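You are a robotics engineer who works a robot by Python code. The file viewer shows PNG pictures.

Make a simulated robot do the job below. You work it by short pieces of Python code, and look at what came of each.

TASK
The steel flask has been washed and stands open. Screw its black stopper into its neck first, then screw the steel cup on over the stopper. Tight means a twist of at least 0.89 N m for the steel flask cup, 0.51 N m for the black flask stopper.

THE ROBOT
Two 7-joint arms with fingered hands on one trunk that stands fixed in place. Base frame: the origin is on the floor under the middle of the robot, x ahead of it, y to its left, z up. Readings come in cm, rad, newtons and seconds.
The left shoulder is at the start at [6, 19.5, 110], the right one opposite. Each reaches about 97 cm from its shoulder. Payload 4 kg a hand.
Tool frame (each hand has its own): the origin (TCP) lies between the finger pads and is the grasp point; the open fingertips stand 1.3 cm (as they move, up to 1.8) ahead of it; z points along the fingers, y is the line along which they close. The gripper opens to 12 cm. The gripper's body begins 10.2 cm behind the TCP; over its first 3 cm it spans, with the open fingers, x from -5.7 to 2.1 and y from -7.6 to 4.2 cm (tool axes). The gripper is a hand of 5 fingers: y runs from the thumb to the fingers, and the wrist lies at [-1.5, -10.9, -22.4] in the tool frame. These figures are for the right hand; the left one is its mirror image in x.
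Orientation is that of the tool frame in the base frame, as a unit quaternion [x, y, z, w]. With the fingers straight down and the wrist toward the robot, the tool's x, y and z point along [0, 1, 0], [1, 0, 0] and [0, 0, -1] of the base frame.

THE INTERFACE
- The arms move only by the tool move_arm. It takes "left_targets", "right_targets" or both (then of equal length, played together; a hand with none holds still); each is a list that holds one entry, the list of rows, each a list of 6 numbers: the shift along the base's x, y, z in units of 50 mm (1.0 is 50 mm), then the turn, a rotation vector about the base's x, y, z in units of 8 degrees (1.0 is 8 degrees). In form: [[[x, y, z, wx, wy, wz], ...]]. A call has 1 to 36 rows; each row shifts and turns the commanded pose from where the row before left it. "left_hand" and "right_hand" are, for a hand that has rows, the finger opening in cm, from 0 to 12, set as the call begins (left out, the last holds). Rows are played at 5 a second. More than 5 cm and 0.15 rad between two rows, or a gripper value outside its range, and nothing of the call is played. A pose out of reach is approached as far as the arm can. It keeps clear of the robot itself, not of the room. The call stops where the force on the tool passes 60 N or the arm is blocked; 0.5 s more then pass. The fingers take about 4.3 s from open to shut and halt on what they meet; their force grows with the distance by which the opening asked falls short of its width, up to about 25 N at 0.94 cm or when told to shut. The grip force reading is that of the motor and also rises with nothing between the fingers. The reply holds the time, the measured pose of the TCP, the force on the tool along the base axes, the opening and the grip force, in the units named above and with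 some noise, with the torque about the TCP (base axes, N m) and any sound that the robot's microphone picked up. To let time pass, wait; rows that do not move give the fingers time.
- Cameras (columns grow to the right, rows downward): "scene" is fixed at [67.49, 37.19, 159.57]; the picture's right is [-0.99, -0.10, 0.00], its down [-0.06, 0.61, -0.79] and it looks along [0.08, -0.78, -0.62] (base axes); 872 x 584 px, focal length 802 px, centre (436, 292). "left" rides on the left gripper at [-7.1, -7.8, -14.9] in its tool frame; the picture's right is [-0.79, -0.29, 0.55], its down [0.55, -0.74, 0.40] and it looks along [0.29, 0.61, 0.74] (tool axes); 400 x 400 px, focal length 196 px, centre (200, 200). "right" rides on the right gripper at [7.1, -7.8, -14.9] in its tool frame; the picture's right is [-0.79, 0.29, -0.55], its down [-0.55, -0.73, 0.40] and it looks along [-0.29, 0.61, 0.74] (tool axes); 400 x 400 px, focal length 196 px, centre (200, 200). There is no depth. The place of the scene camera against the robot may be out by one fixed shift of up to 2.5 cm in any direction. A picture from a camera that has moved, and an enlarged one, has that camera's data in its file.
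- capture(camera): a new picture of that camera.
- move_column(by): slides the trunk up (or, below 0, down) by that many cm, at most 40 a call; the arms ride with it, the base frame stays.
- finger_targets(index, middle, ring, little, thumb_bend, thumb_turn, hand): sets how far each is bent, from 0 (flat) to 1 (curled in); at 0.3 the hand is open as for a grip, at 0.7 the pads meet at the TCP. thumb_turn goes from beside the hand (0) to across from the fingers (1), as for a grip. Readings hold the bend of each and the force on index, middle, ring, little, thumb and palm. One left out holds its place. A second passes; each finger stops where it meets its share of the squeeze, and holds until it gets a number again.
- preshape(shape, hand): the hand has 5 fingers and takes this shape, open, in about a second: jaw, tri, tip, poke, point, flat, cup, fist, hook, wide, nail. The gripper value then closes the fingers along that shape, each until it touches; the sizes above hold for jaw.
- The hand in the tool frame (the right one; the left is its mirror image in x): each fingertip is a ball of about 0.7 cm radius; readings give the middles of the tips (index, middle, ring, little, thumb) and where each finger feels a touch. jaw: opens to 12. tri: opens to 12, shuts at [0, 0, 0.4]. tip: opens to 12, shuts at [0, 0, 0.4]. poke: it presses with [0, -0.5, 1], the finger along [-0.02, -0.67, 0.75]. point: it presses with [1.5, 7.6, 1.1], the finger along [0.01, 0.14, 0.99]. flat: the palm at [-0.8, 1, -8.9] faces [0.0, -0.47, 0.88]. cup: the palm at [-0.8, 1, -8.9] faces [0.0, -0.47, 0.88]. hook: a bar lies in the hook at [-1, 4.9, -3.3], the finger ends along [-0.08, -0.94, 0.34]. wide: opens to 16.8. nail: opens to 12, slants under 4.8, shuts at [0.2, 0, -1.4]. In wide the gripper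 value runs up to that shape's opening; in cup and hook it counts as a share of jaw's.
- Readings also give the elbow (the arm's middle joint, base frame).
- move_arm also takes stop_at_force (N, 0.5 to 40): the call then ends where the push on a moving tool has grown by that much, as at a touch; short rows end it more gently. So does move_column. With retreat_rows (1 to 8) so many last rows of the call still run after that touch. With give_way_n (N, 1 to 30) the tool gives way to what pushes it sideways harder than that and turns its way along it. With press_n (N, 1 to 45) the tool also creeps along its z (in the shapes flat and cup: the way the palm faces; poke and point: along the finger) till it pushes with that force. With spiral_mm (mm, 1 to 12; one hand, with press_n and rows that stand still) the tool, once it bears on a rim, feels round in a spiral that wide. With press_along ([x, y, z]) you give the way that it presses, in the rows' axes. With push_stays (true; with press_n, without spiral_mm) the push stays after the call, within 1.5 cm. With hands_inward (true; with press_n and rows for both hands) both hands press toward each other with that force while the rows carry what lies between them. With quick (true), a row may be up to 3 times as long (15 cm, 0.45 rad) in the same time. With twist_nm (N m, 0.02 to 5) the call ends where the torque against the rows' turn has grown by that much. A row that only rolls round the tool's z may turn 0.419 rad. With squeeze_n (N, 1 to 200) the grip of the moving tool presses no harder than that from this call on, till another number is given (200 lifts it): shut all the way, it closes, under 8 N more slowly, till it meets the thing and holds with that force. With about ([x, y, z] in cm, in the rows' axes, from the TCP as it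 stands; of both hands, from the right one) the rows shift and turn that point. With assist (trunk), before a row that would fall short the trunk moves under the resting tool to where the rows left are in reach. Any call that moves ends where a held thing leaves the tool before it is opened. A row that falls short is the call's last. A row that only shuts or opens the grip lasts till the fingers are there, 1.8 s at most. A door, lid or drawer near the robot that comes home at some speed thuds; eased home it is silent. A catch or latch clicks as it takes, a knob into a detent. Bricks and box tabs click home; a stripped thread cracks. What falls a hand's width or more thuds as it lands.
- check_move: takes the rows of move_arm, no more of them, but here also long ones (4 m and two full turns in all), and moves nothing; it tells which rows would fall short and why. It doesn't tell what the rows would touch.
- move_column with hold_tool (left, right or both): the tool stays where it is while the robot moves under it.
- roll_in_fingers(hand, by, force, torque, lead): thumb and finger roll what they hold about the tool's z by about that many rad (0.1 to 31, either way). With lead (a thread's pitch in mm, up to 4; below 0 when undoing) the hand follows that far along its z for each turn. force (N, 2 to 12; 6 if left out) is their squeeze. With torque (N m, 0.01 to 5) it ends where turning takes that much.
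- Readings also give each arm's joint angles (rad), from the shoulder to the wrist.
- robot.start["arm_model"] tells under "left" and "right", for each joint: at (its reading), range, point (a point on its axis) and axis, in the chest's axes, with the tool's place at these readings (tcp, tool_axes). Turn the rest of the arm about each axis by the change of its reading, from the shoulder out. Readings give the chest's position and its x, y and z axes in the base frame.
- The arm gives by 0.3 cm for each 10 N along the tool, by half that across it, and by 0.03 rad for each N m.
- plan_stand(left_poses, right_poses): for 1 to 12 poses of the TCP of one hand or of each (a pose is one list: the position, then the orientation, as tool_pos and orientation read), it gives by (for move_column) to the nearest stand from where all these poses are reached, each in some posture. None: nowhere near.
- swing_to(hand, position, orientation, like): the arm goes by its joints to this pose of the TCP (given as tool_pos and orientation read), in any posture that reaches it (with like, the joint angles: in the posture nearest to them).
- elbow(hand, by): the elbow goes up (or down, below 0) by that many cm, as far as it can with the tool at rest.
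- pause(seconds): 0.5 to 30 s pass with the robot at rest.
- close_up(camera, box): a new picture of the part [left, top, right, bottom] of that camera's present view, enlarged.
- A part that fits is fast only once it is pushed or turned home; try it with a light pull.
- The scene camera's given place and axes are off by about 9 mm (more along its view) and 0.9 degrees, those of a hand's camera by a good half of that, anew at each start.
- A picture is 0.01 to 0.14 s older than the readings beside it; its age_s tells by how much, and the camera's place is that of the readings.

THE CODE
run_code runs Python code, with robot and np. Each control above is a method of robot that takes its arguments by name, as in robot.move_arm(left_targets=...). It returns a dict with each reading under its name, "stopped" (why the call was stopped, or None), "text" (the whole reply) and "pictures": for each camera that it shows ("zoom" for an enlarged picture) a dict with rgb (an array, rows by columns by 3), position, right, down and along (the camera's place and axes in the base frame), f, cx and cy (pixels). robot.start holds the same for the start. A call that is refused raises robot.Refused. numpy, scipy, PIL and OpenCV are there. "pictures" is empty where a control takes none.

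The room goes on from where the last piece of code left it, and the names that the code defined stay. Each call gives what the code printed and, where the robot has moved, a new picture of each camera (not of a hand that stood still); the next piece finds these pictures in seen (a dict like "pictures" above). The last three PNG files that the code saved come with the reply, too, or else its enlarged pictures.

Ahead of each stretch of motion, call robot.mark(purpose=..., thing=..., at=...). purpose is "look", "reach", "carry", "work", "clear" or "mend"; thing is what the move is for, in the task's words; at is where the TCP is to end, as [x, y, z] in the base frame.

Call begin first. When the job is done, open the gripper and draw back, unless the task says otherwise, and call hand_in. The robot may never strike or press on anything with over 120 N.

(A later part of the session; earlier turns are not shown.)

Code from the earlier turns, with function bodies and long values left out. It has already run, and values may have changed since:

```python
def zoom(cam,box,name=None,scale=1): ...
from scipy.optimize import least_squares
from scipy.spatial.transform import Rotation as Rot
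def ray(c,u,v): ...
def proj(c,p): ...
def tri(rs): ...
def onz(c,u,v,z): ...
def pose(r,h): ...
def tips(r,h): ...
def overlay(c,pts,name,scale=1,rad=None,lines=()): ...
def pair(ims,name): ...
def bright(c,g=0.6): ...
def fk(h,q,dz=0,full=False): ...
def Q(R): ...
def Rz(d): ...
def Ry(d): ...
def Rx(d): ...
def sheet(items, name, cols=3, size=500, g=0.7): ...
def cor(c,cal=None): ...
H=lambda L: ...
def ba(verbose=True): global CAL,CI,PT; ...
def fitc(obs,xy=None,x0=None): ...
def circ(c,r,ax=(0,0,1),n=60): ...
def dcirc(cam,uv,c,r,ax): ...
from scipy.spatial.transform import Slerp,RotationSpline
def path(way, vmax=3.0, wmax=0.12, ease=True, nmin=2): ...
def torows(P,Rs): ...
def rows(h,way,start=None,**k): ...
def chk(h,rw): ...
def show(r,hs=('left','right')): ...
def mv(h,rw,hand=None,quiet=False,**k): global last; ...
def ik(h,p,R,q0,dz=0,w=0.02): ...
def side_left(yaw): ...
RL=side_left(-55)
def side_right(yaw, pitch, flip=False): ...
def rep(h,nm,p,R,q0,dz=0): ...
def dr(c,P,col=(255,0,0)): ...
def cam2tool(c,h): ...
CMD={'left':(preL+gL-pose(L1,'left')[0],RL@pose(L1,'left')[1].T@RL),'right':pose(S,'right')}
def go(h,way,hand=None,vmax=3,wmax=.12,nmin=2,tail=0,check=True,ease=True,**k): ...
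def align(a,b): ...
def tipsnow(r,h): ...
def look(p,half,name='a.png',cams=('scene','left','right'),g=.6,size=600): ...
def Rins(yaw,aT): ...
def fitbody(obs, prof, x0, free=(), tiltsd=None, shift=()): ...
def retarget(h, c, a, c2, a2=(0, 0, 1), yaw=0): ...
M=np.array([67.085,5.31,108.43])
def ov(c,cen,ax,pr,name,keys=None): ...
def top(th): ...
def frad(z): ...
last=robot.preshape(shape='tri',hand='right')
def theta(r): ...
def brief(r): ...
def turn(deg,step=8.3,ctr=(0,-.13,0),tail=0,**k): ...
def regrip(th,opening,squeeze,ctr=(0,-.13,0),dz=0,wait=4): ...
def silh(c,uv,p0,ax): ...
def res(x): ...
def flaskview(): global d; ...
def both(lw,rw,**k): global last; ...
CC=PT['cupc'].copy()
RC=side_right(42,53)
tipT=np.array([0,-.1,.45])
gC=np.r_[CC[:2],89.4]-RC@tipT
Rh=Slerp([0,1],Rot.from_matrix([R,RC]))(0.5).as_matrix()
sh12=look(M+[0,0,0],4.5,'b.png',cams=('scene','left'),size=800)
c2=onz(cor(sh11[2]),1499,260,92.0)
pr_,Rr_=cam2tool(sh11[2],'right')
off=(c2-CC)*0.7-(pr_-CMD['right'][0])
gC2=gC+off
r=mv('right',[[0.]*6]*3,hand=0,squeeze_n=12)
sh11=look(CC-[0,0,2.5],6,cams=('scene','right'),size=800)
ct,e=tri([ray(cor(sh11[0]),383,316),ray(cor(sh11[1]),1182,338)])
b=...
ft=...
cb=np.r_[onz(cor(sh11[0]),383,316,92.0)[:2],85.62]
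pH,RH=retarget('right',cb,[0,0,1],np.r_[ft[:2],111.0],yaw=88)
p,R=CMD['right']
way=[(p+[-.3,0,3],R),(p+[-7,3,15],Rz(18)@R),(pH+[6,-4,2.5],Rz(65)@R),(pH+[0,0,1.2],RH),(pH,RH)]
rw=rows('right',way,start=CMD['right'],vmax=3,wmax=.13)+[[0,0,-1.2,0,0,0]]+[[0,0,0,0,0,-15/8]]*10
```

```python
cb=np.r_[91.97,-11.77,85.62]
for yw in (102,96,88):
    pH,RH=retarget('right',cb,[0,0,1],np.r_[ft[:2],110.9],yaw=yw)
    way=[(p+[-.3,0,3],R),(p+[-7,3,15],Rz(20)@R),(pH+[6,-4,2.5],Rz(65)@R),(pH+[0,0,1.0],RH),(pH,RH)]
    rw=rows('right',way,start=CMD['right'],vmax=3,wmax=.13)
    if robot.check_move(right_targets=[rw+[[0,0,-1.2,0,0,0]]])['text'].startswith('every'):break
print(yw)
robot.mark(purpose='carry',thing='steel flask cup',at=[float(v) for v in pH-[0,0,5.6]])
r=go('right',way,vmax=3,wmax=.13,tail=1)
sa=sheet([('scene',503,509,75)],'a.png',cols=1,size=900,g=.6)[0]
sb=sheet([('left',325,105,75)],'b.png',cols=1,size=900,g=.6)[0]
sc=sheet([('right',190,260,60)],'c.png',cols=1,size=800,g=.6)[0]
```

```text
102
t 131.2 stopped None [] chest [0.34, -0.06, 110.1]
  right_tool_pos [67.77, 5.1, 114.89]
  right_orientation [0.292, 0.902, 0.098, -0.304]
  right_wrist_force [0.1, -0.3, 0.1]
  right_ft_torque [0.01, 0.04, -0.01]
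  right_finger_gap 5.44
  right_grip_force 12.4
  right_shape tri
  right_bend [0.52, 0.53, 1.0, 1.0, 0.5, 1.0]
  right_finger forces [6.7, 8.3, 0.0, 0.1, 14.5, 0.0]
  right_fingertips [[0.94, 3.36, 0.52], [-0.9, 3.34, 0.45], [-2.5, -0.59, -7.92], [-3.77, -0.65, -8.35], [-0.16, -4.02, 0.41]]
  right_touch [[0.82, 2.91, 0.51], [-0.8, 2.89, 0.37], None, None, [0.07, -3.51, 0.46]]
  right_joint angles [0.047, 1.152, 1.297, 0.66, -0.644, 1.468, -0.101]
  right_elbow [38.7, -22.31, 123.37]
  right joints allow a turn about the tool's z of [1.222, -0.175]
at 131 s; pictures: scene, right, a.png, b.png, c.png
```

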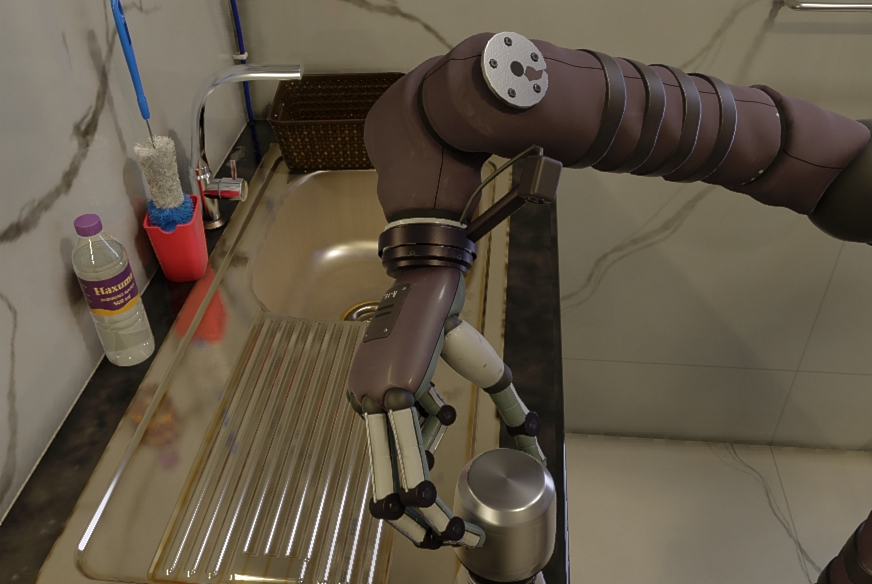

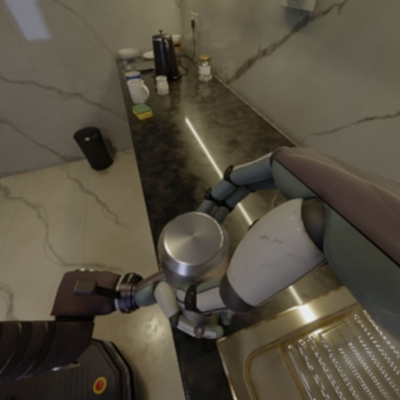

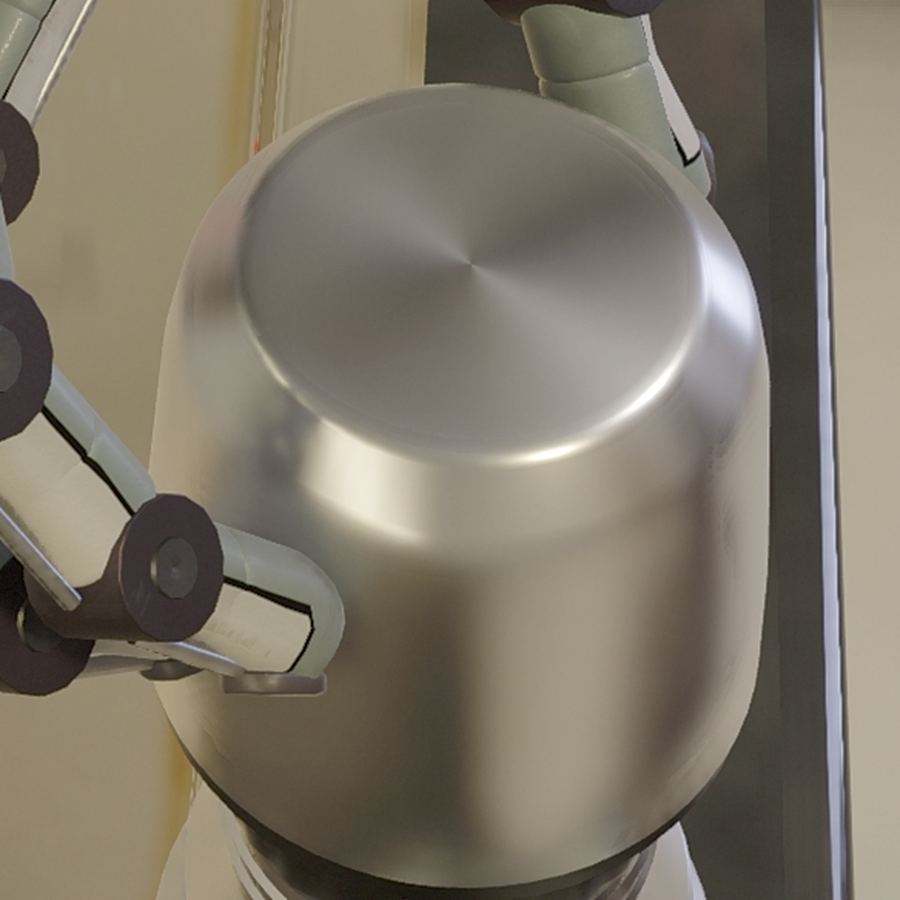

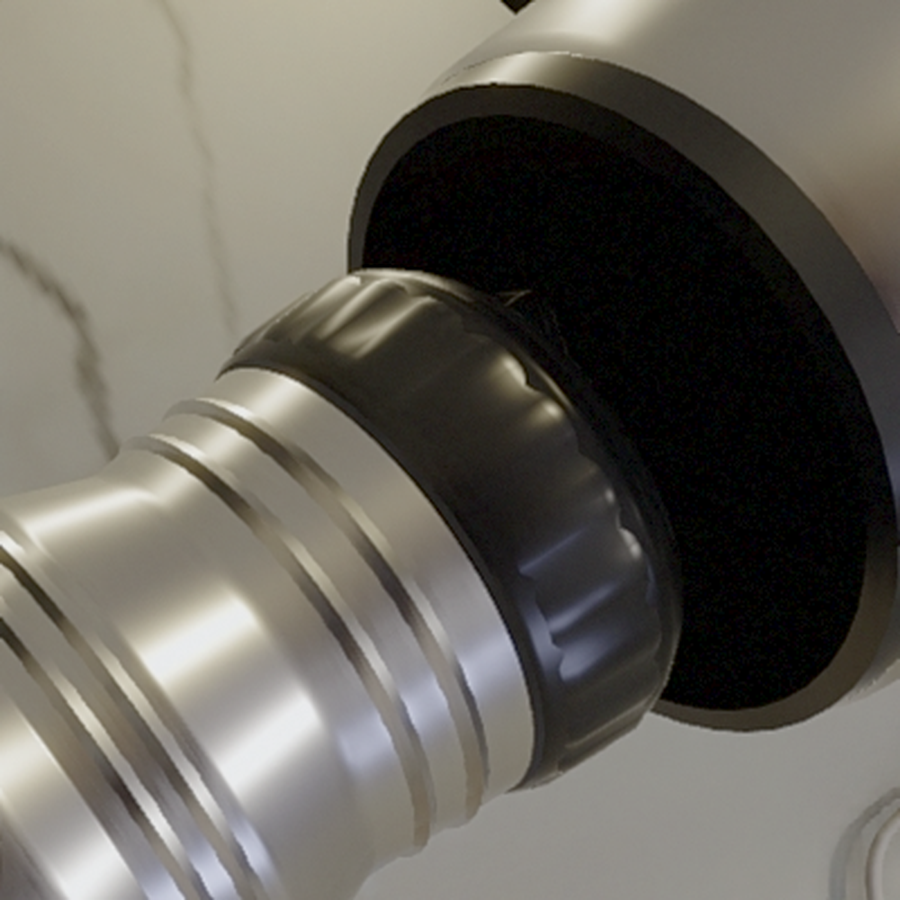

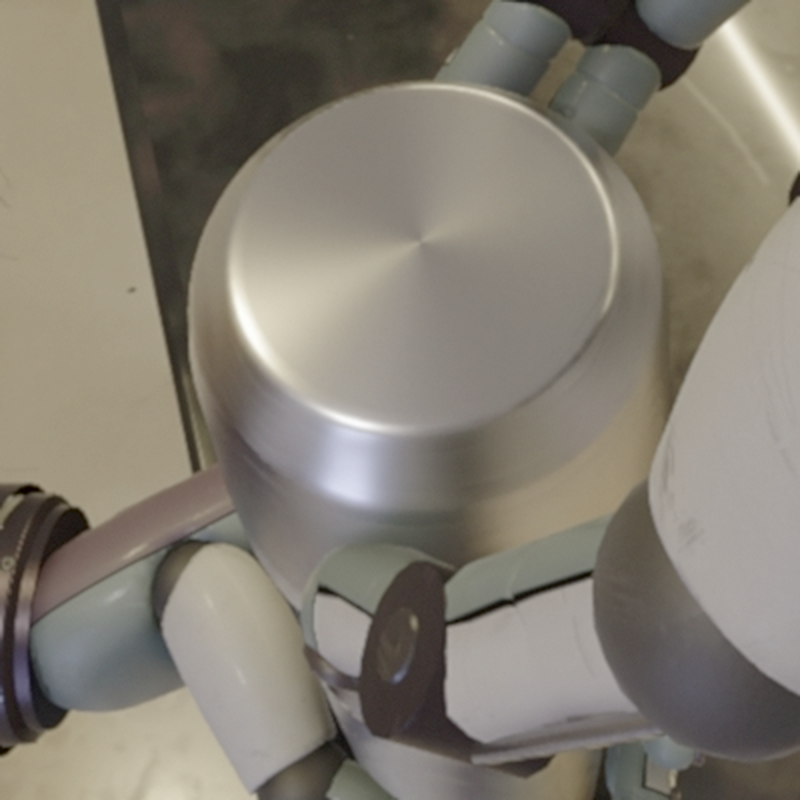

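```python
ct,e=tri([ray(cor(sa),471,264),ray(cor(sc),421,242)]);print('top centre',ct,e)
CO2=[('top',sa,[(240,270),(265,355),(330,420),(430,458),(540,458),(630,416),(690,340),(703,260),(460,84),(330,115),(600,123)]),
('top',sc,[(235,290),(265,360),(350,422),(440,431),(540,385),(605,305),(610,215),(560,130),(440,84),(330,108),(255,185)]),
('st',sa,[(190,757),(250,816),(350,869),(460,888),(560,875),(640,841),(710,783)]),
('st',sb,[(520,53),(580,55),(660,85),(740,135),(810,200),(870,285)]),
('bo',sb,[(349,250),(370,160),(430,100),(520,84),(620,117),(720,185),(800,280),(860,390),(893,520),(880,650),(830,708),(750,731),(680,722)]),
('bi',sb,[(365,250),(390,170),(450,122),(520,116),(865,560),(840,650),(790,697),(730,710),(680,703)])]
cc,ca,cpr=fitbody(CO2,{'top':(6.38,2.45),'st':(.3,3.35),'bo':(0,3.25),'bi':(0,3.0)},[67.2,5.2,110.9],[('top',1),('st',0),('st',1),('bo',1),('bi',1)],shift=('left','right'))
print('top',cc+ca*6.38)
cc2,ca2,_=fitbody(CO2,{'top':(6.38,2.45),'st':(.3,3.35),'bo':(0,3.25),'bi':(0,3.0)},[67.2,5.2,110.9],[('top',1),('st',0),('st',1),('bo',1),('bi',1)],shift=('right',))
FO2=[('top',sh12[0],[(209,580),(232,668),(290,728),(390,755),(500,727),(570,665),(598,580),(400,406),(280,445),(520,444)]),
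('out',sb,[(240,368),(290,378),(350,418),(410,480),(470,560),(515,650),(533,720)]),
('t1',sb,[(175,408),(220,410),(280,447),(340,503),(400,575),(450,660),(480,745)])]
fc,fa,_=fitbody(FO2,{'top':(1.38,2.29),'out':(-.05,2.42),'t1':(-.71,2.585)},[67.2,5.2,108.4],[],tiltsd=.005)
```

```text
top centre [ 67.142   5.073 116.845] [np.float64(0.013876601751574048), np.float64(0.01387660175159588)]
c [ 67.181   5.146 110.447] tilt deg [-0.398 -0.488] {'top': array([6.38, 2.45]), 'st': array([0.3 , 3.44]), 'bo': array([0.  , 3.42]), 'bi': array([0.  , 3.17])} rms 0.98 [-0.04   0.136  0.015  0.05   0.034 -0.065] sd [0.014 0.065 0.082 0.002 0.002]
top [ 67.137   5.092 116.826]
c [ 67.217   5.25  110.511] tilt deg [-0.693 -0.782] {'top': array([6.38, 2.45]), 'st': array([0.33, 3.42]), 'bo': array([0.  , 3.45]), 'bi': array([0.  , 3.19])} rms 1.17 [ 0.047 -0.038 -0.128] sd [0.012 0.006 0.01  0.002 0.002]
c [ 67.196   5.257 108.395] tilt deg [ 0.113 -0.151] {'top': array([1.38, 2.29]), 'out': array([-0.05,  2.42]), 't1': array([-0.71,  2.58])} rms 3.15 [] sd [0.01  0.007 0.011 0.004 0.003]
at 131 s; pictures: none, as the robot has not moved
```

```python
A=np.array([67.19,5.25])
cb=np.array([67.2,5.2,110.48]);cax=(ca+ca2)/2
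p2,R2=retarget('right',cb,cax,np.r_[A,109.5])
P1,Rs1=path([CMD['right'],(p2,R2),(p2-[0,0,3.3],R2)],vmax=.5,ease=False)
rw=torows(P1,Rs1)+[[0,0,-.15/5,0,0,0]]*13
r=mv('right',rw,stop_at_force=3,quiet=True);brief(r);print(p2,r['right_touch'])
sh13=look(np.r_[A,107],5,cams=('scene','left'),size=800)
```

```text
t 135.6 stop stopped in row 20 (right hand): the force on the tool changed by as much as was asked; the commanded pose now lies on the row's line, as far along as the tool got th 54.1 pos [67.67, 4.98, 109.53] z-axis [-0.496  0.347 -0.796] F [1.0, -1.6, 1.1] None T [0.06, -0.08, 0.01] ff [6.6, 7.5, 0.0, 0.1, 14.5, 0.0] gap 5.4
   left pos [68.96, 1.09, 96.52] F [0.3, 0.9, 0.8] T [-0.1, -0.05, -0.01] ff [16.8, 10.5, 5.6, 4.1, 32.0, 0.0] {'stopped in row 20 (right hand)': "the force on the tool changed by as much as was asked; the commanded pose now lies on the row's line, as far along as the tool got"}
[ 67.736   5.261 114.055] [[0.85, 2.95, 0.53], [-0.89, 2.91, 0.48], None, None, [0.07, -3.53, 0.55]]
at 136 s; pictures: scene, right, a.png
```

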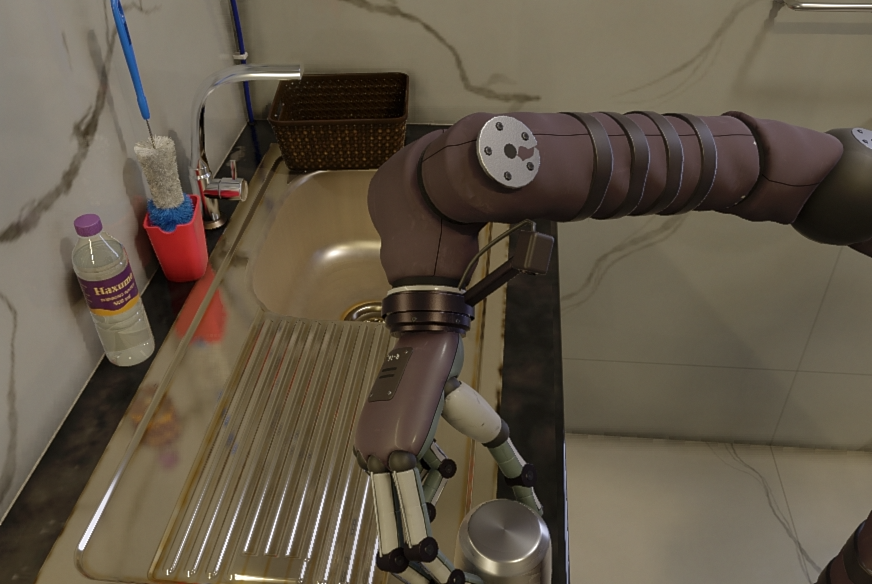

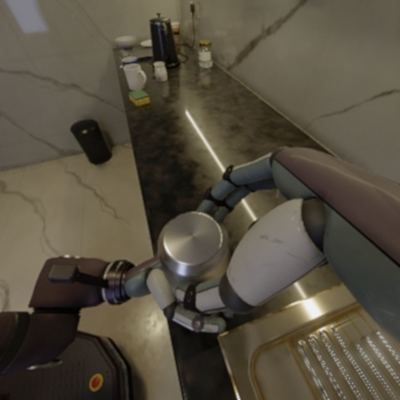

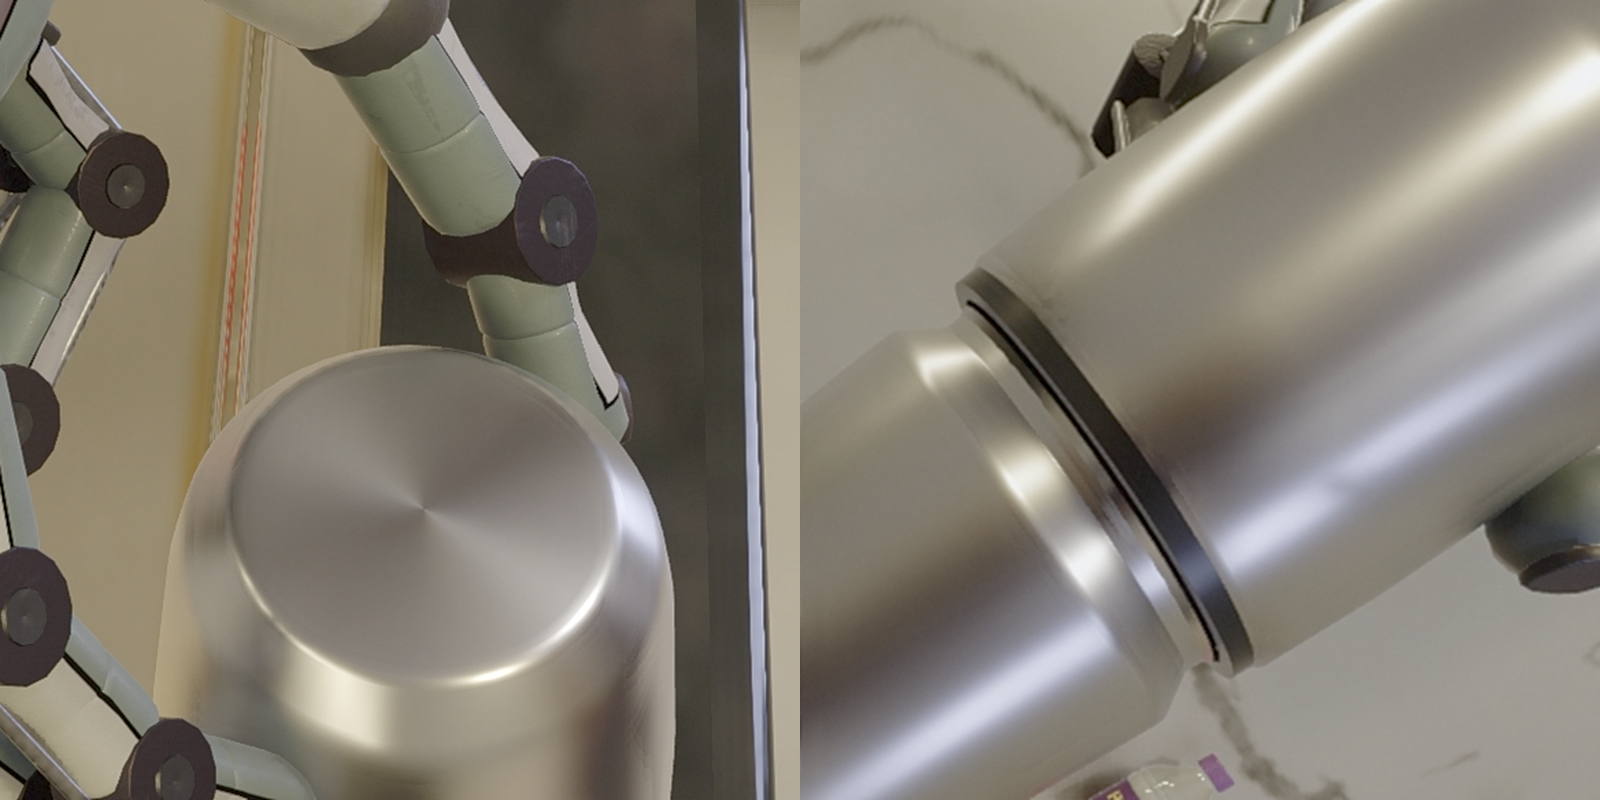

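```python
t=robot.check_move(right_targets=[[[0,0,0,0,0,-5/8]]*24])['text'];print(t)
import re
m=re.search(r'row (\d+)',t);dg=min(115,(int(m.group(1))-2)*5) if m and not t.startswith('every') else 115
print(dg)
robot.mark(purpose='work',thing='steel flask cup',at=[67.2,5.25,108.5])
r=turn(-dg,step=7.5,ctr=(.05,-.3,.58),press_n=5,press_along=[0,0,-1],twist_nm=.35)
print(r['right_touch'])
sh13=look(np.r_[A,107],5,cams=('scene','left'),size=800)
```

```text
right hand would fall short: row 21, 22, 23, 24 (row 21: the arm would meet the other arm; short by 0.0 cm and 0.087 rad; another posture of the arm reaches the last pose; with assist the robot looks for a place from which the rows are in reach)
right fingertips at the last pose, as now bent (base frame): [[70.0, 2.5, 109.7], [68.6, 2.0, 108.6], [61.4, 3.0, 114.4], [60.0, 2.5, 114.0], [66.3, 8.9, 109.3]]
95
t 138.6 stop stopped in row 12 (left hand): the arm was blocked (arm near the other arm); the commanded pose is now the measured one th -24.9 pos [67.11, 4.31, 109.49] z-axis [ 0.236  0.559 -0.795] F [-0.7, -0.1, 1.2] None T [-0.01, -0.05, 0.03] ff [6.8, 8.0, 0.0, 0.0, 14.6, 0.0] gap 5.44
   left pos [68.96, 1.03, 96.55] F [0.8, 0.5, 0.0] T [0.01, -0.04, -0.05] ff [16.2, 9.6, 5.2, 0.0, 31.7, 0.0] {'stops so far': 1, 'stopped in row 12 (left hand)': 'the arm was blocked (arm near the other arm); the commanded pose is now the measured one'}
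[[0.76, 3.08, 0.51], [-0.98, 2.81, 0.43], None, None, [0.07, -3.42, 0.45]]
at 139 s; pictures: scene, right, a.png
```

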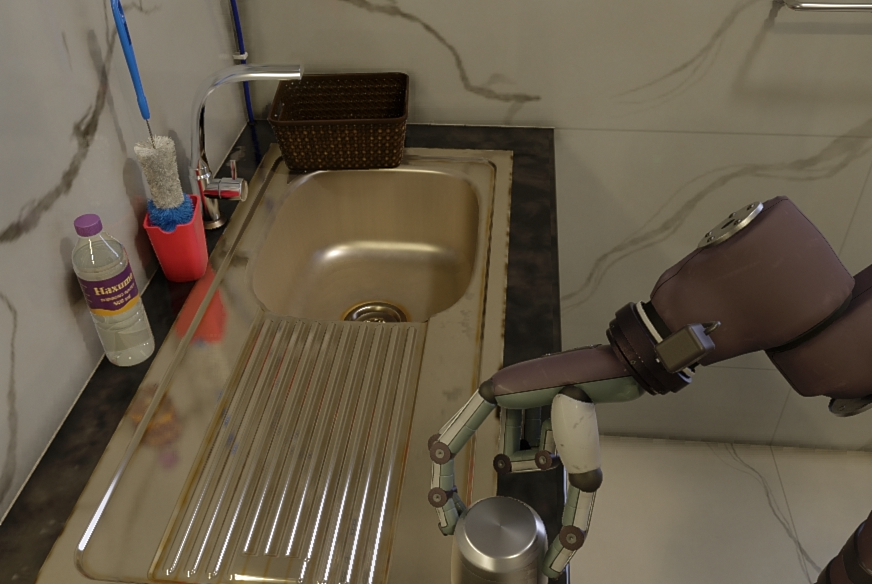

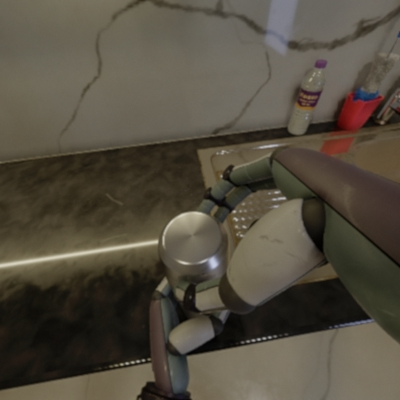

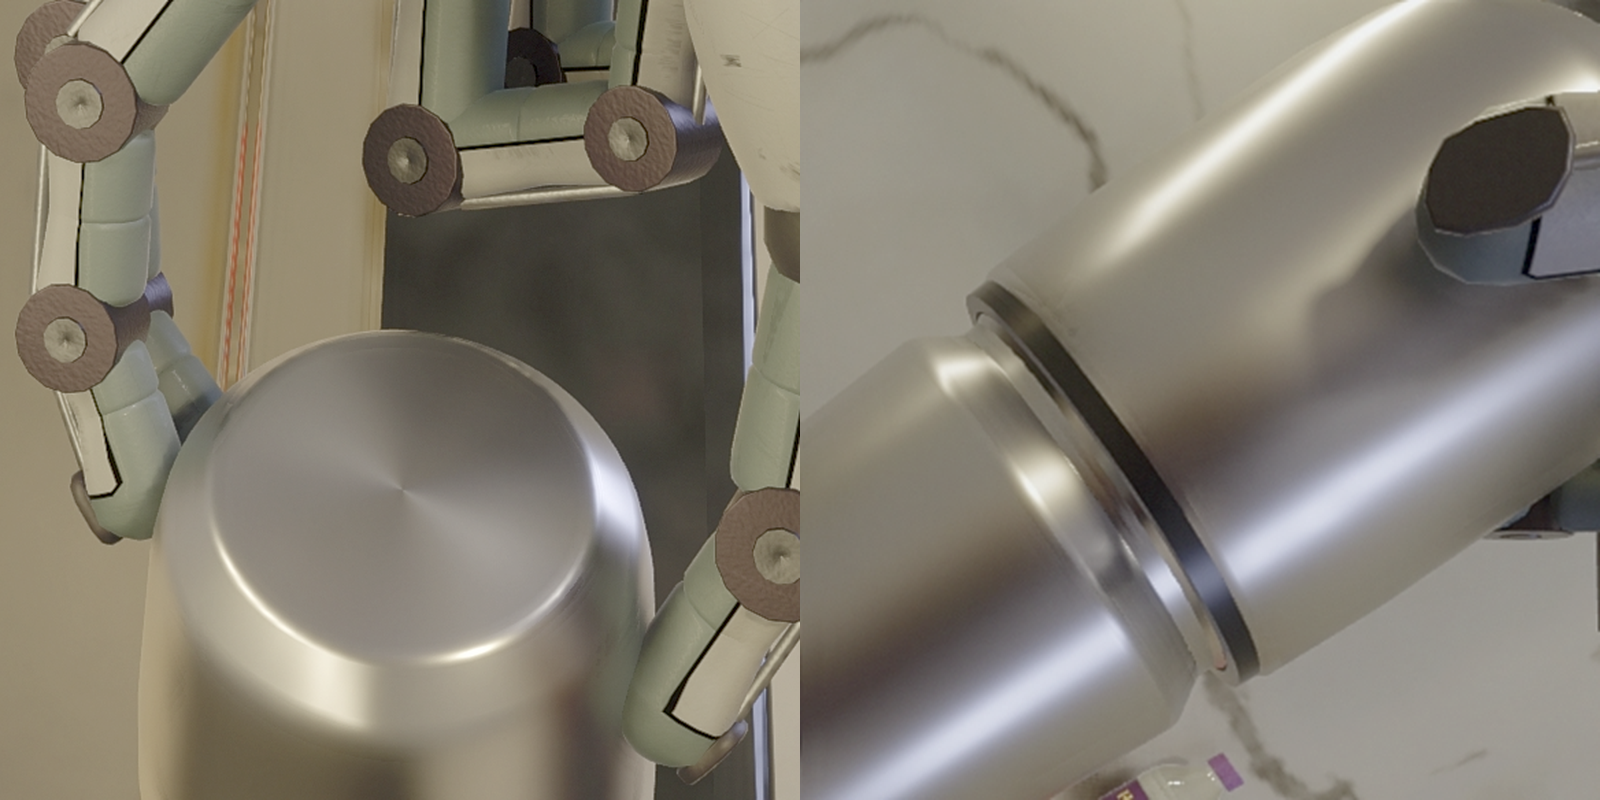

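```python
print(last['text'])
def armdist(ql,qr):
    a=fk('left',ql,full=True)[2];b=fk('right',qr,full=True)[2]
    f=lambda P:np.concatenate([np.linspace(P[i],P[i+1],12) for i in range(1,6)])
    D=np.linalg.norm(f(a)[:,None]-f(b)[None],axis=2);i,j=np.unravel_index(D.argmin(),D.shape);return D.min(),f(a)[i],f(b)[j]
print(armdist(last['left_joint angles'],last['right_joint angles']))
print(armdist(last['left_joint angles'],[-0.649, 0.857, 0.054, 1.25, -0.97, 1.377, 1.808]))
print(onz(cor(sh13[0]),404,491,111.4))
sB=flaskview()
```

```text
t: 138.6
left_tool_pos: [68.96, 1.03, 96.55]
left_orientation: [0.333, 0.62, -0.334, 0.627]
left_wrist_force: [0.8, 0.5, 0.0]
left_ft_torque: [0.01, -0.04, -0.05]
left_finger_gap: 2.28
left_grip_force: 25.1
left_shape: jaw
left_bend: [0.63, 0.7, 0.67, 0.56, 0.62, 1.0]
left_finger forces: [16.2, 9.6, 5.2, 0.0, 31.7, 0.0]
left_fingertips: [[-0.53, 1.9, 0.17], [1.12, 0.84, 0.33], [2.76, 1.37, -0.17], [4.11, 3.24, -1.61], [-0.01, -1.46, 0.15]]
left_touch: [[-1.04, 3.9, -5.11], [1.11, 3.92, -5.13], [3.33, 3.59, -2.59], -, [0.0, -2.84, -3.69]]
left_joint angles: [-0.649, 1.138, -0.543, 2.016, 0.023, -1.391, 1.733]
left_elbow: [33.67, 5.88, 127.5]
right_tool_pos: [67.11, 4.31, 109.49]
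right_orientation: [0.801, 0.506, 0.263, -0.183]
right_wrist_force: [-0.7, -0.1, 1.2]
right_ft_torque: [-0.01, -0.05, 0.03]
right_finger_gap: 5.44
right_grip_force: 11.9
right_shape: tri
right_bend: [0.52, 0.53, 1.0, 1.0, 0.51, 1.0]
right_finger forces: [6.8, 8.0, 0.0, 0.0, 14.6, 0.0]
right_fingertips: [[0.94, 3.36, 0.52], [-0.9, 3.34, 0.45], [-2.5, -0.59, -7.92], [-3.77, -0.65, -8.35], [-0.03, -4.01, 0.4]]
right_touch: [[0.76, 3.08, 0.51], [-0.98, 2.81, 0.43], -, -, [0.07, -3.42, 0.45]]
right_joint angles: [-1.098, 0.611, -0.787, 1.936, -0.824, 0.04, 1.899]
right_elbow: [18.63, -10.92, 142.33]
right joints allow a turn about the tool's z of: [2.269, -4.189]
trunk travel left (down, up): [-52.2, 6.8]
chest position: [0.26, -0.05, 109.97]
chest axes: [[1.0, 0.0, -0.0021], [0.0, 1.0, 0.0001], [0.0021, -0.0001, 1.0]]
stops so far: 1
stopped in row 12 (left hand): the arm was blocked (arm near the other arm); the commanded pose is now the measured one
(np.float64(14.461074061487338), array([ 33.803,   6.004, 127.568]), array([ 39.207,  -6.321, 132.862]))
(np.float64(11.713842377783939), array([ 33.803,   6.004, 127.568]), array([ 39.928,  -0.631, 135.029]))
[ 67.322   4.794 111.4  ]
at 139 s; pictures: a.png
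```

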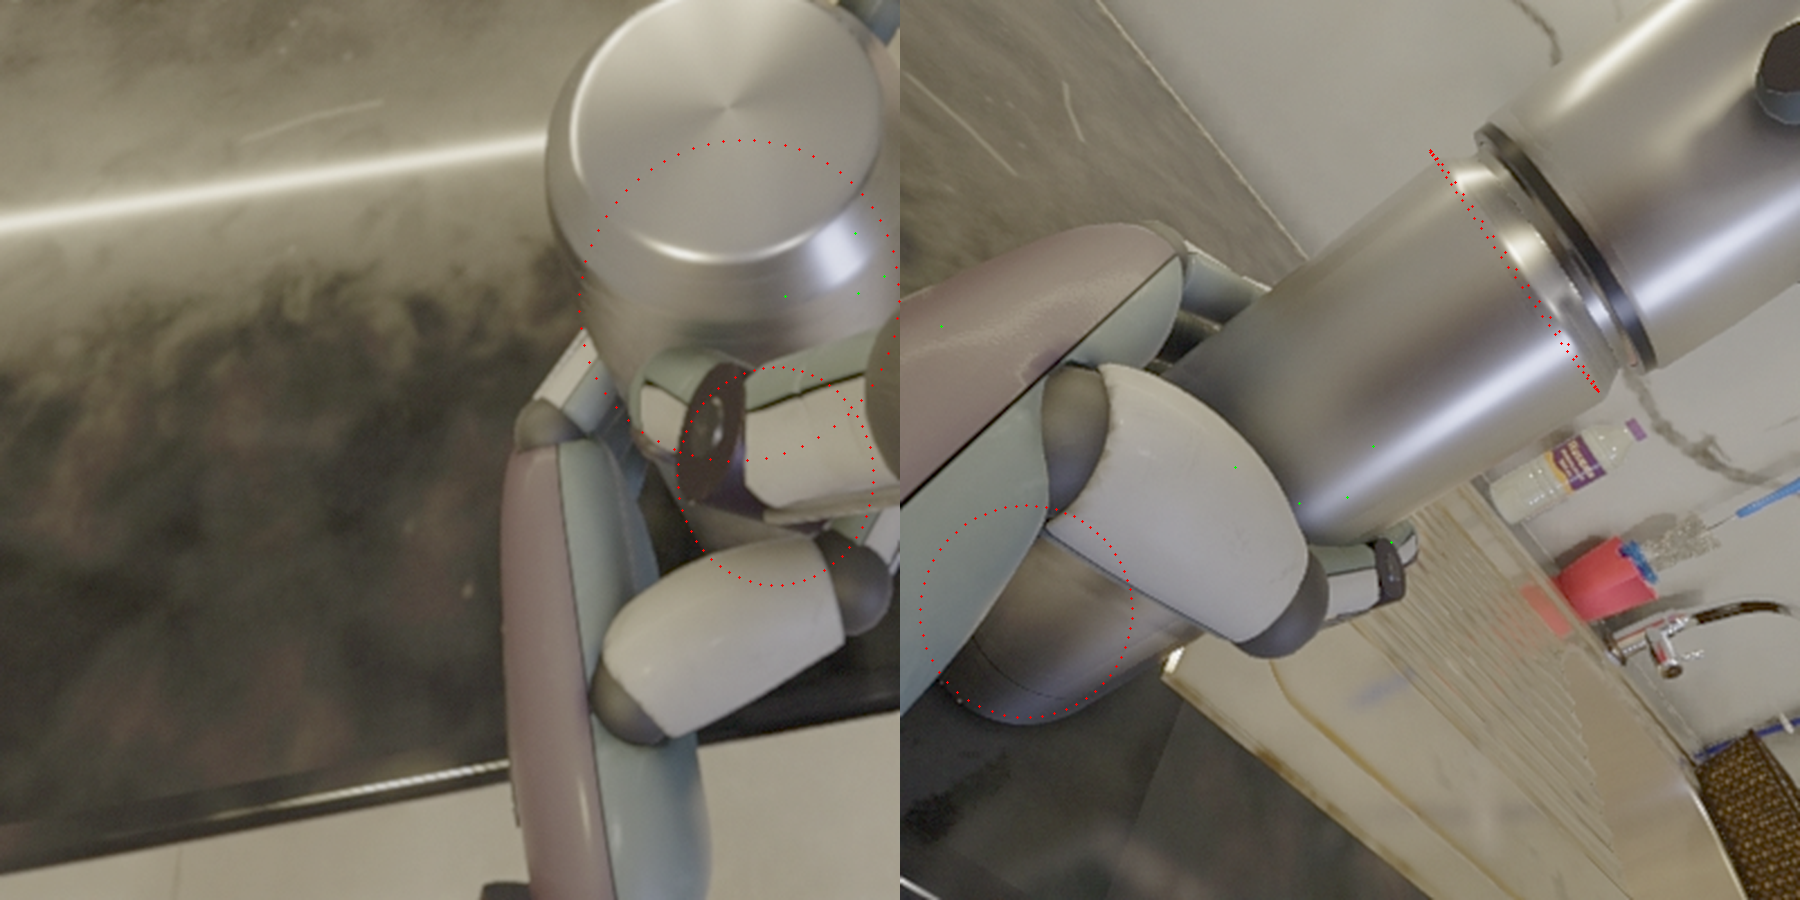

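```python
r=mv('right',[[0.]*6]*4,hand=8.8,quiet=True);brief(r)
CMD['right']=pose(r,'right');CMD['left']=pose(r,'left')
gK=np.r_[A+[0,.1],108.8]
rwR=rows('right',[(gK,top(90))],start=CMD['right'],wmax=.14)
rwL=rows('left',[(np.array([68.99,1.15,96.5]),RL)],start=CMD['left'],nmin=3)
chk('right',rwR)
r=both(rwL,rwR);CMD['right']=(gK,top(90));CMD['left']=(np.array([68.99,1.15,96.5]),RL)
last=robot.elbow(hand='left',by=3);brief(last);print(last['left_elbow'],last['left_orientation'],last['right_elbow'],last['right_joint angles'])
print(robot.check_move(right_targets=[[[0,0,0,0,0,-5/8]]*36])['text'])
sh13=look(np.r_[A,108],5.5,cams=('left','right'),size=800)
```

```text
t 140.3 stop None th -24.9 pos [67.16, 4.44, 109.51] z-axis [ 0.236  0.559 -0.795] F [0.2, -0.2, 0.5] [-0.04, -0.06, -0.03] T [0.0, 0.0, -0.04] ff [0.1, 0.1, 0.1, 0.0, 0.0, 0.0] gap 8.77
   left pos [68.96, 1.05, 96.55] F [0.5, -0.5, 0.0] T [-0.03, -0.02, 0.0] ff [16.2, 9.7, 6.8, 5.2, 32.4, 0.0] {'stops so far': 1}
17 every row is in reach
right fingertips at the last pose, as now bent (base frame): [[66.3, 10.4, 108.2], [68.1, 10.4, 108.2], [69.6, 4.3, 115.3], [71.0, 4.2, 116.1], [67.2, 0.1, 108.3]]
t 144.2 stop None th 89.9 pos [67.09, 5.21, 108.7] z-axis [-0.006  0.004 -1.   ] F [-0.5, 0.4, -0.6] None T [0.01, 0.01, -0.01] ff [0.0, 0.0, 0.0, 0.1, 0.0, 0.0] gap 8.77
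   left pos [69.04, 1.23, 96.42] F [0.0, -2.0, 2.3] T [-0.08, -0.08, -0.03] ff [16.7, 9.6, 4.4, 4.1, 32.3, 0.0] {'stops so far': 1}
t 145.3 stop None th 89.8 pos [67.09, 5.23, 108.71] z-axis [-0.004  0.002 -1.   ] F [0.3, -0.7, 0.0] None T [0.0, 0.0, 0.0] ff [0.1, 0.0, 0.0, 0.0, 0.0, 0.0] gap 8.77
   left pos [69.05, 1.23, 96.42] F [0.1, 0.2, 1.9] T [-0.11, -0.13, -0.01] ff [16.7, 9.6, 4.4, 4.0, 32.1, 0.0] {'stops so far': 1}
[34.97, 13.12, 129.43] [0.326, 0.627, -0.326, 0.627] [38.04, -25.05, 123.75] [0.126, 1.103, 1.274, 1.065, -0.827, 1.335, -0.726]
every row is in reach
right fingertips at the last pose, as now bent (base frame): [[68.1, 0.2, 108.2], [66.3, 0.2, 108.2], [64.7, 6.3, 115.3], [63.3, 6.4, 116.1], [67.2, 10.5, 108.3]]
at 145 s; pictures: scene, right, a.png
```

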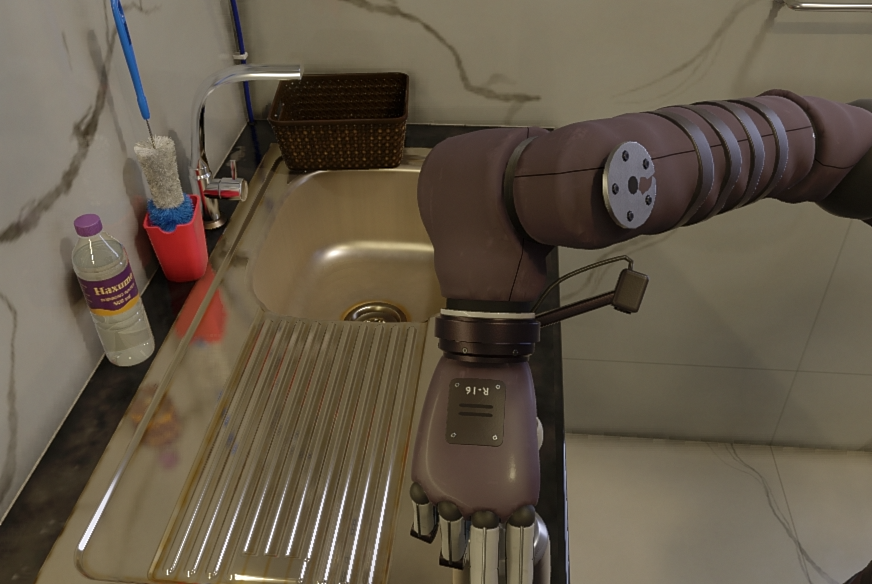

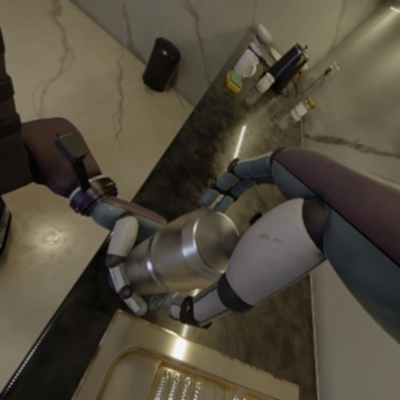

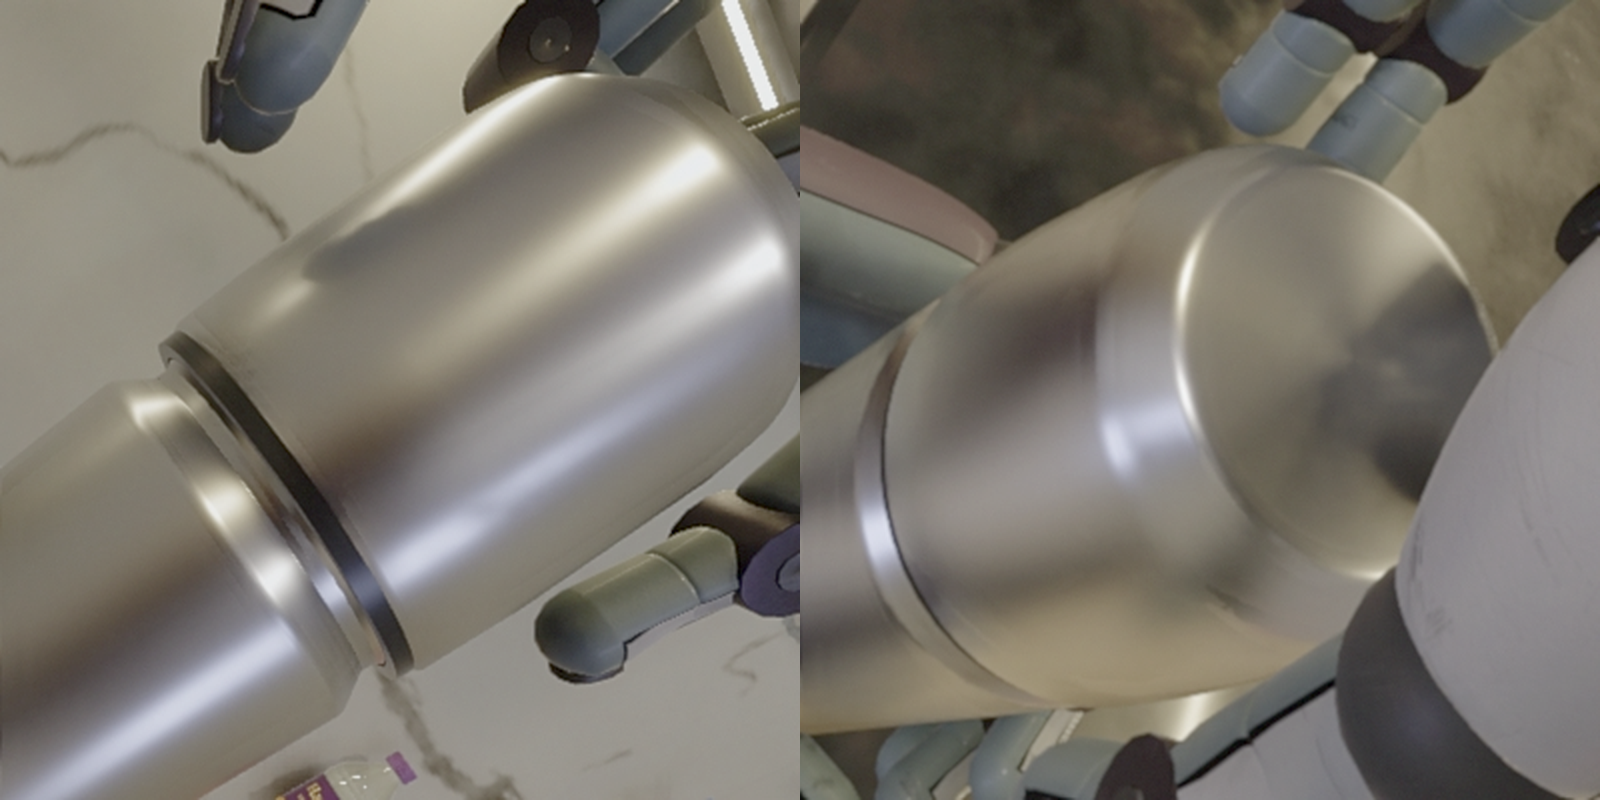

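```python
def tctr(r):
    T=np.array([t for t in r['right_touch'] if t is not None])
    s=least_squares(lambda x:np.r_[np.linalg.norm(T[:,:2]-x[:2],axis=1)-x[2],0.3*x[0]],[0,0,3.3]);print('centre',s.x);return (s.x[0],s.x[1],0)
r=mv('right',[[0.]*6]*2,hand=0,squeeze_n=16,quiet=True);brief(r);print(r['right_touch'])
ck=tctr(r)
r=turn(-160,step=8.3,ctr=ck,press_n=5,twist_nm=.35)
print(r['right_touch'])
sh13=look(np.r_[A,108],5.5,cams=('left','right'),size=800)
```

```text
t 147.7 stop None th 90.0 pos [67.13, 5.2, 108.73] z-axis [-0.002  0.002 -1.   ] F [0.6, -0.7, 0.0] [0.28, 0.06, 0.31] T [-0.07, -0.01, 0.0] ff [8.9, 9.0, 0.1, 0.0, 18.3, 0.1] gap 5.57
   left pos [69.03, 1.22, 96.43] F [-0.8, 0.0, 0.1] T [-0.11, -0.14, 0.03] ff [16.6, 7.8, 7.8, 4.0, 31.7, 0.0] {'stops so far': 1}
[[0.82, 3.01, 0.49], [-0.75, 2.96, 0.47], None, None, [0.07, -3.47, 0.43]]
centre [ 0.076 -0.195  3.275]
t 152.3 stop None th -70.0 pos [67.12, 4.84, 108.49] z-axis [ 0.005  0.005 -1.   ] F [-1.7, -0.1, 3.8] None T [0.1, 0.05, 0.06] ff [8.7, 9.0, 0.0, 0.0, 18.5, 0.1] gap 5.5
   left pos [69.06, 1.27, 96.44] F [1.7, 1.3, 0.5] T [-0.2, -0.12, -0.16] ff [17.7, 8.3, 4.8, 3.7, 28.7, 0.0] {'stops so far': 1}
[[0.82, 3.0, 0.56], [-0.82, 2.84, 0.5], None, None, [0.1, -3.51, 0.54]]
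at 152 s; pictures: scene, right, a.png
```

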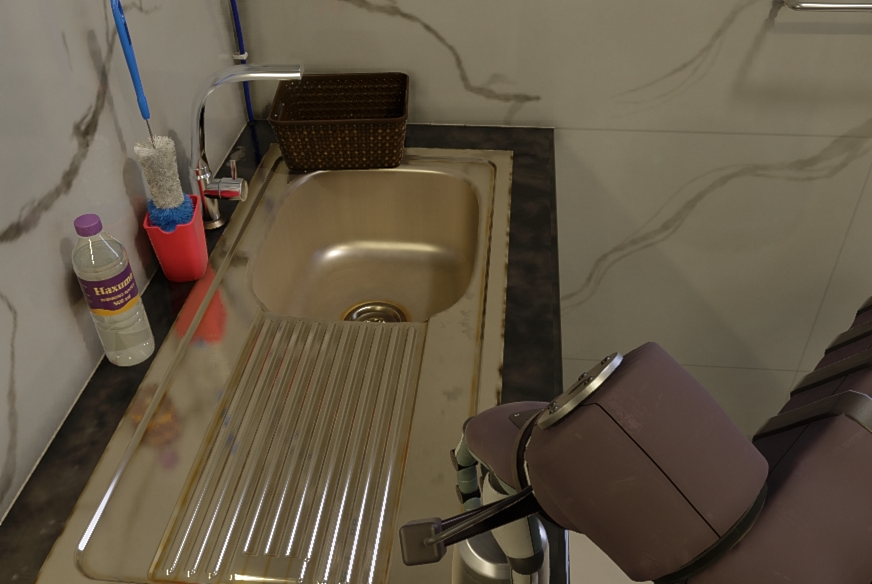

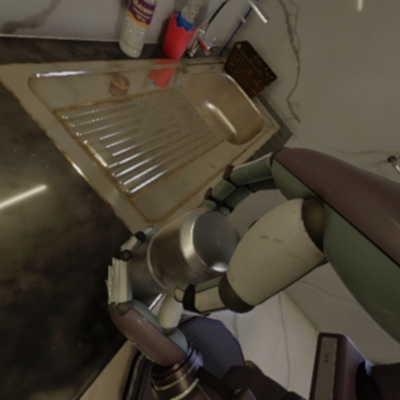

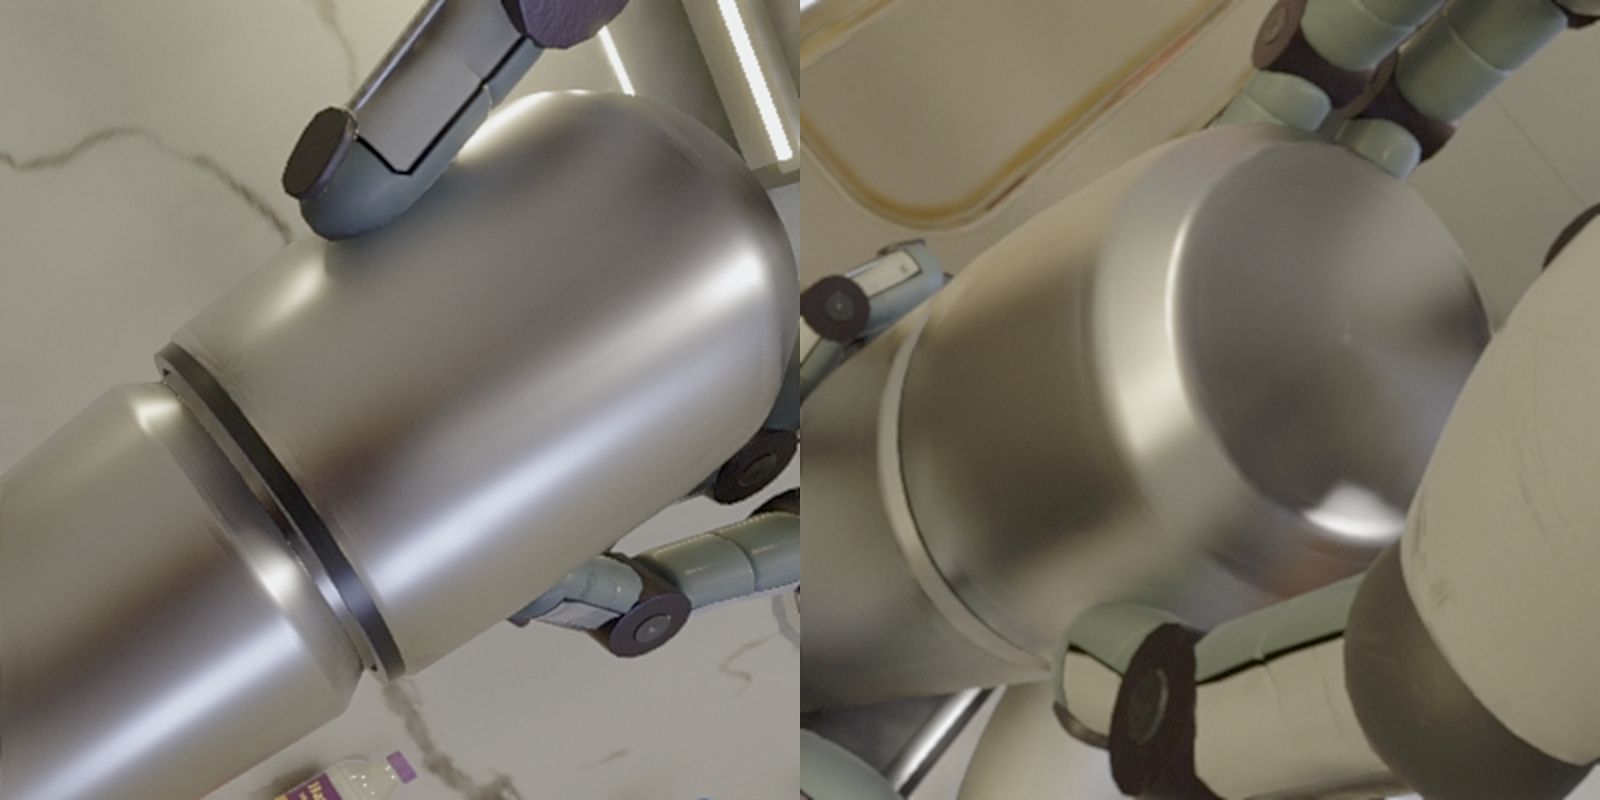

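```python
ck=(0.02,-.22,0)
r=regrip(90,8.4,200,ctr=ck,dz=.12)
ck=tctr(r)
if r['right_finger forces'][4]>12:
    r=turn(-160,step=6,ctr=(0.02,-.2,0),press_n=5,twist_nm=.4)
    print(r['right_touch'])
sh13=look(np.r_[A,108],5.5,cams=('left','right'),size=800)
```

```text
t 156.6 stop None th 90.1 pos [66.94, 5.31, 108.4] z-axis [ 0.002  0.004 -1.   ] F [-0.3, -0.3, 0.1] None T [-0.02, -0.02, 0.0] ff [0.1, 0.0, 0.0, 0.1, 0.0, 0.1] gap 8.35
   left pos [69.04, 1.21, 96.44] F [1.1, -0.3, 1.3] T [-0.04, -0.13, 0.0] ff [16.4, 10.5, 3.0, 5.0, 30.5, 0.0] {'stops so far': 1}
t 158.8 stop None th 90.0 pos [66.97, 5.34, 108.4] z-axis [-0.002  0.    -1.   ] F [-0.6, -1.8, -0.9] [0.2, -0.27, 0.12] T [-0.1, 0.0, 0.04] ff [12.9, 12.7, 0.1, 0.0, 27.0, 0.0] gap 5.39
   left pos [69.04, 1.24, 96.43] F [-0.8, -0.1, 1.2] T [-0.11, -0.1, -0.07] ff [16.4, 9.8, 3.3, 5.2, 30.2, 0.0] {'stops so far': 1}
[[0.94, 2.88, 0.49], [-0.81, 2.87, 0.47], None, None, [0.06, -3.52, 0.51]]
centre [ 0.051 -0.263  3.257]
t 163.3 stop stopped in row 20 (right hand): the torque grew by the amount asked; the commanded pose is now the measured one th -17.8 pos [67.24, 5.09, 108.4] z-axis [ 0.001  0.006 -1.   ] F [0.8, 0.3, 1.1] None T [-0.03, 0.07, 0.45] ff [13.7, 13.2, 0.0, 0.0, 24.5, 0.0] gap 5.31
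   left pos [68.96, 1.26, 96.53] F [-0.6, -0.5, -0.3] T [-0.08, -0.09, -0.43] ff [17.5, 9.8, 2.8, 3.1, 29.9, 0.0] {'stops so far': 1, 'stopped in row 20 (right hand)': 'the torque grew by the amount asked; the commanded pose is now the measured one'}
[[0.91, 2.87, 0.52], [-0.68, 3.01, 0.54], None, None, [-0.31, -3.51, 0.52]]
at 163 s; pictures: scene, right, a.png
```

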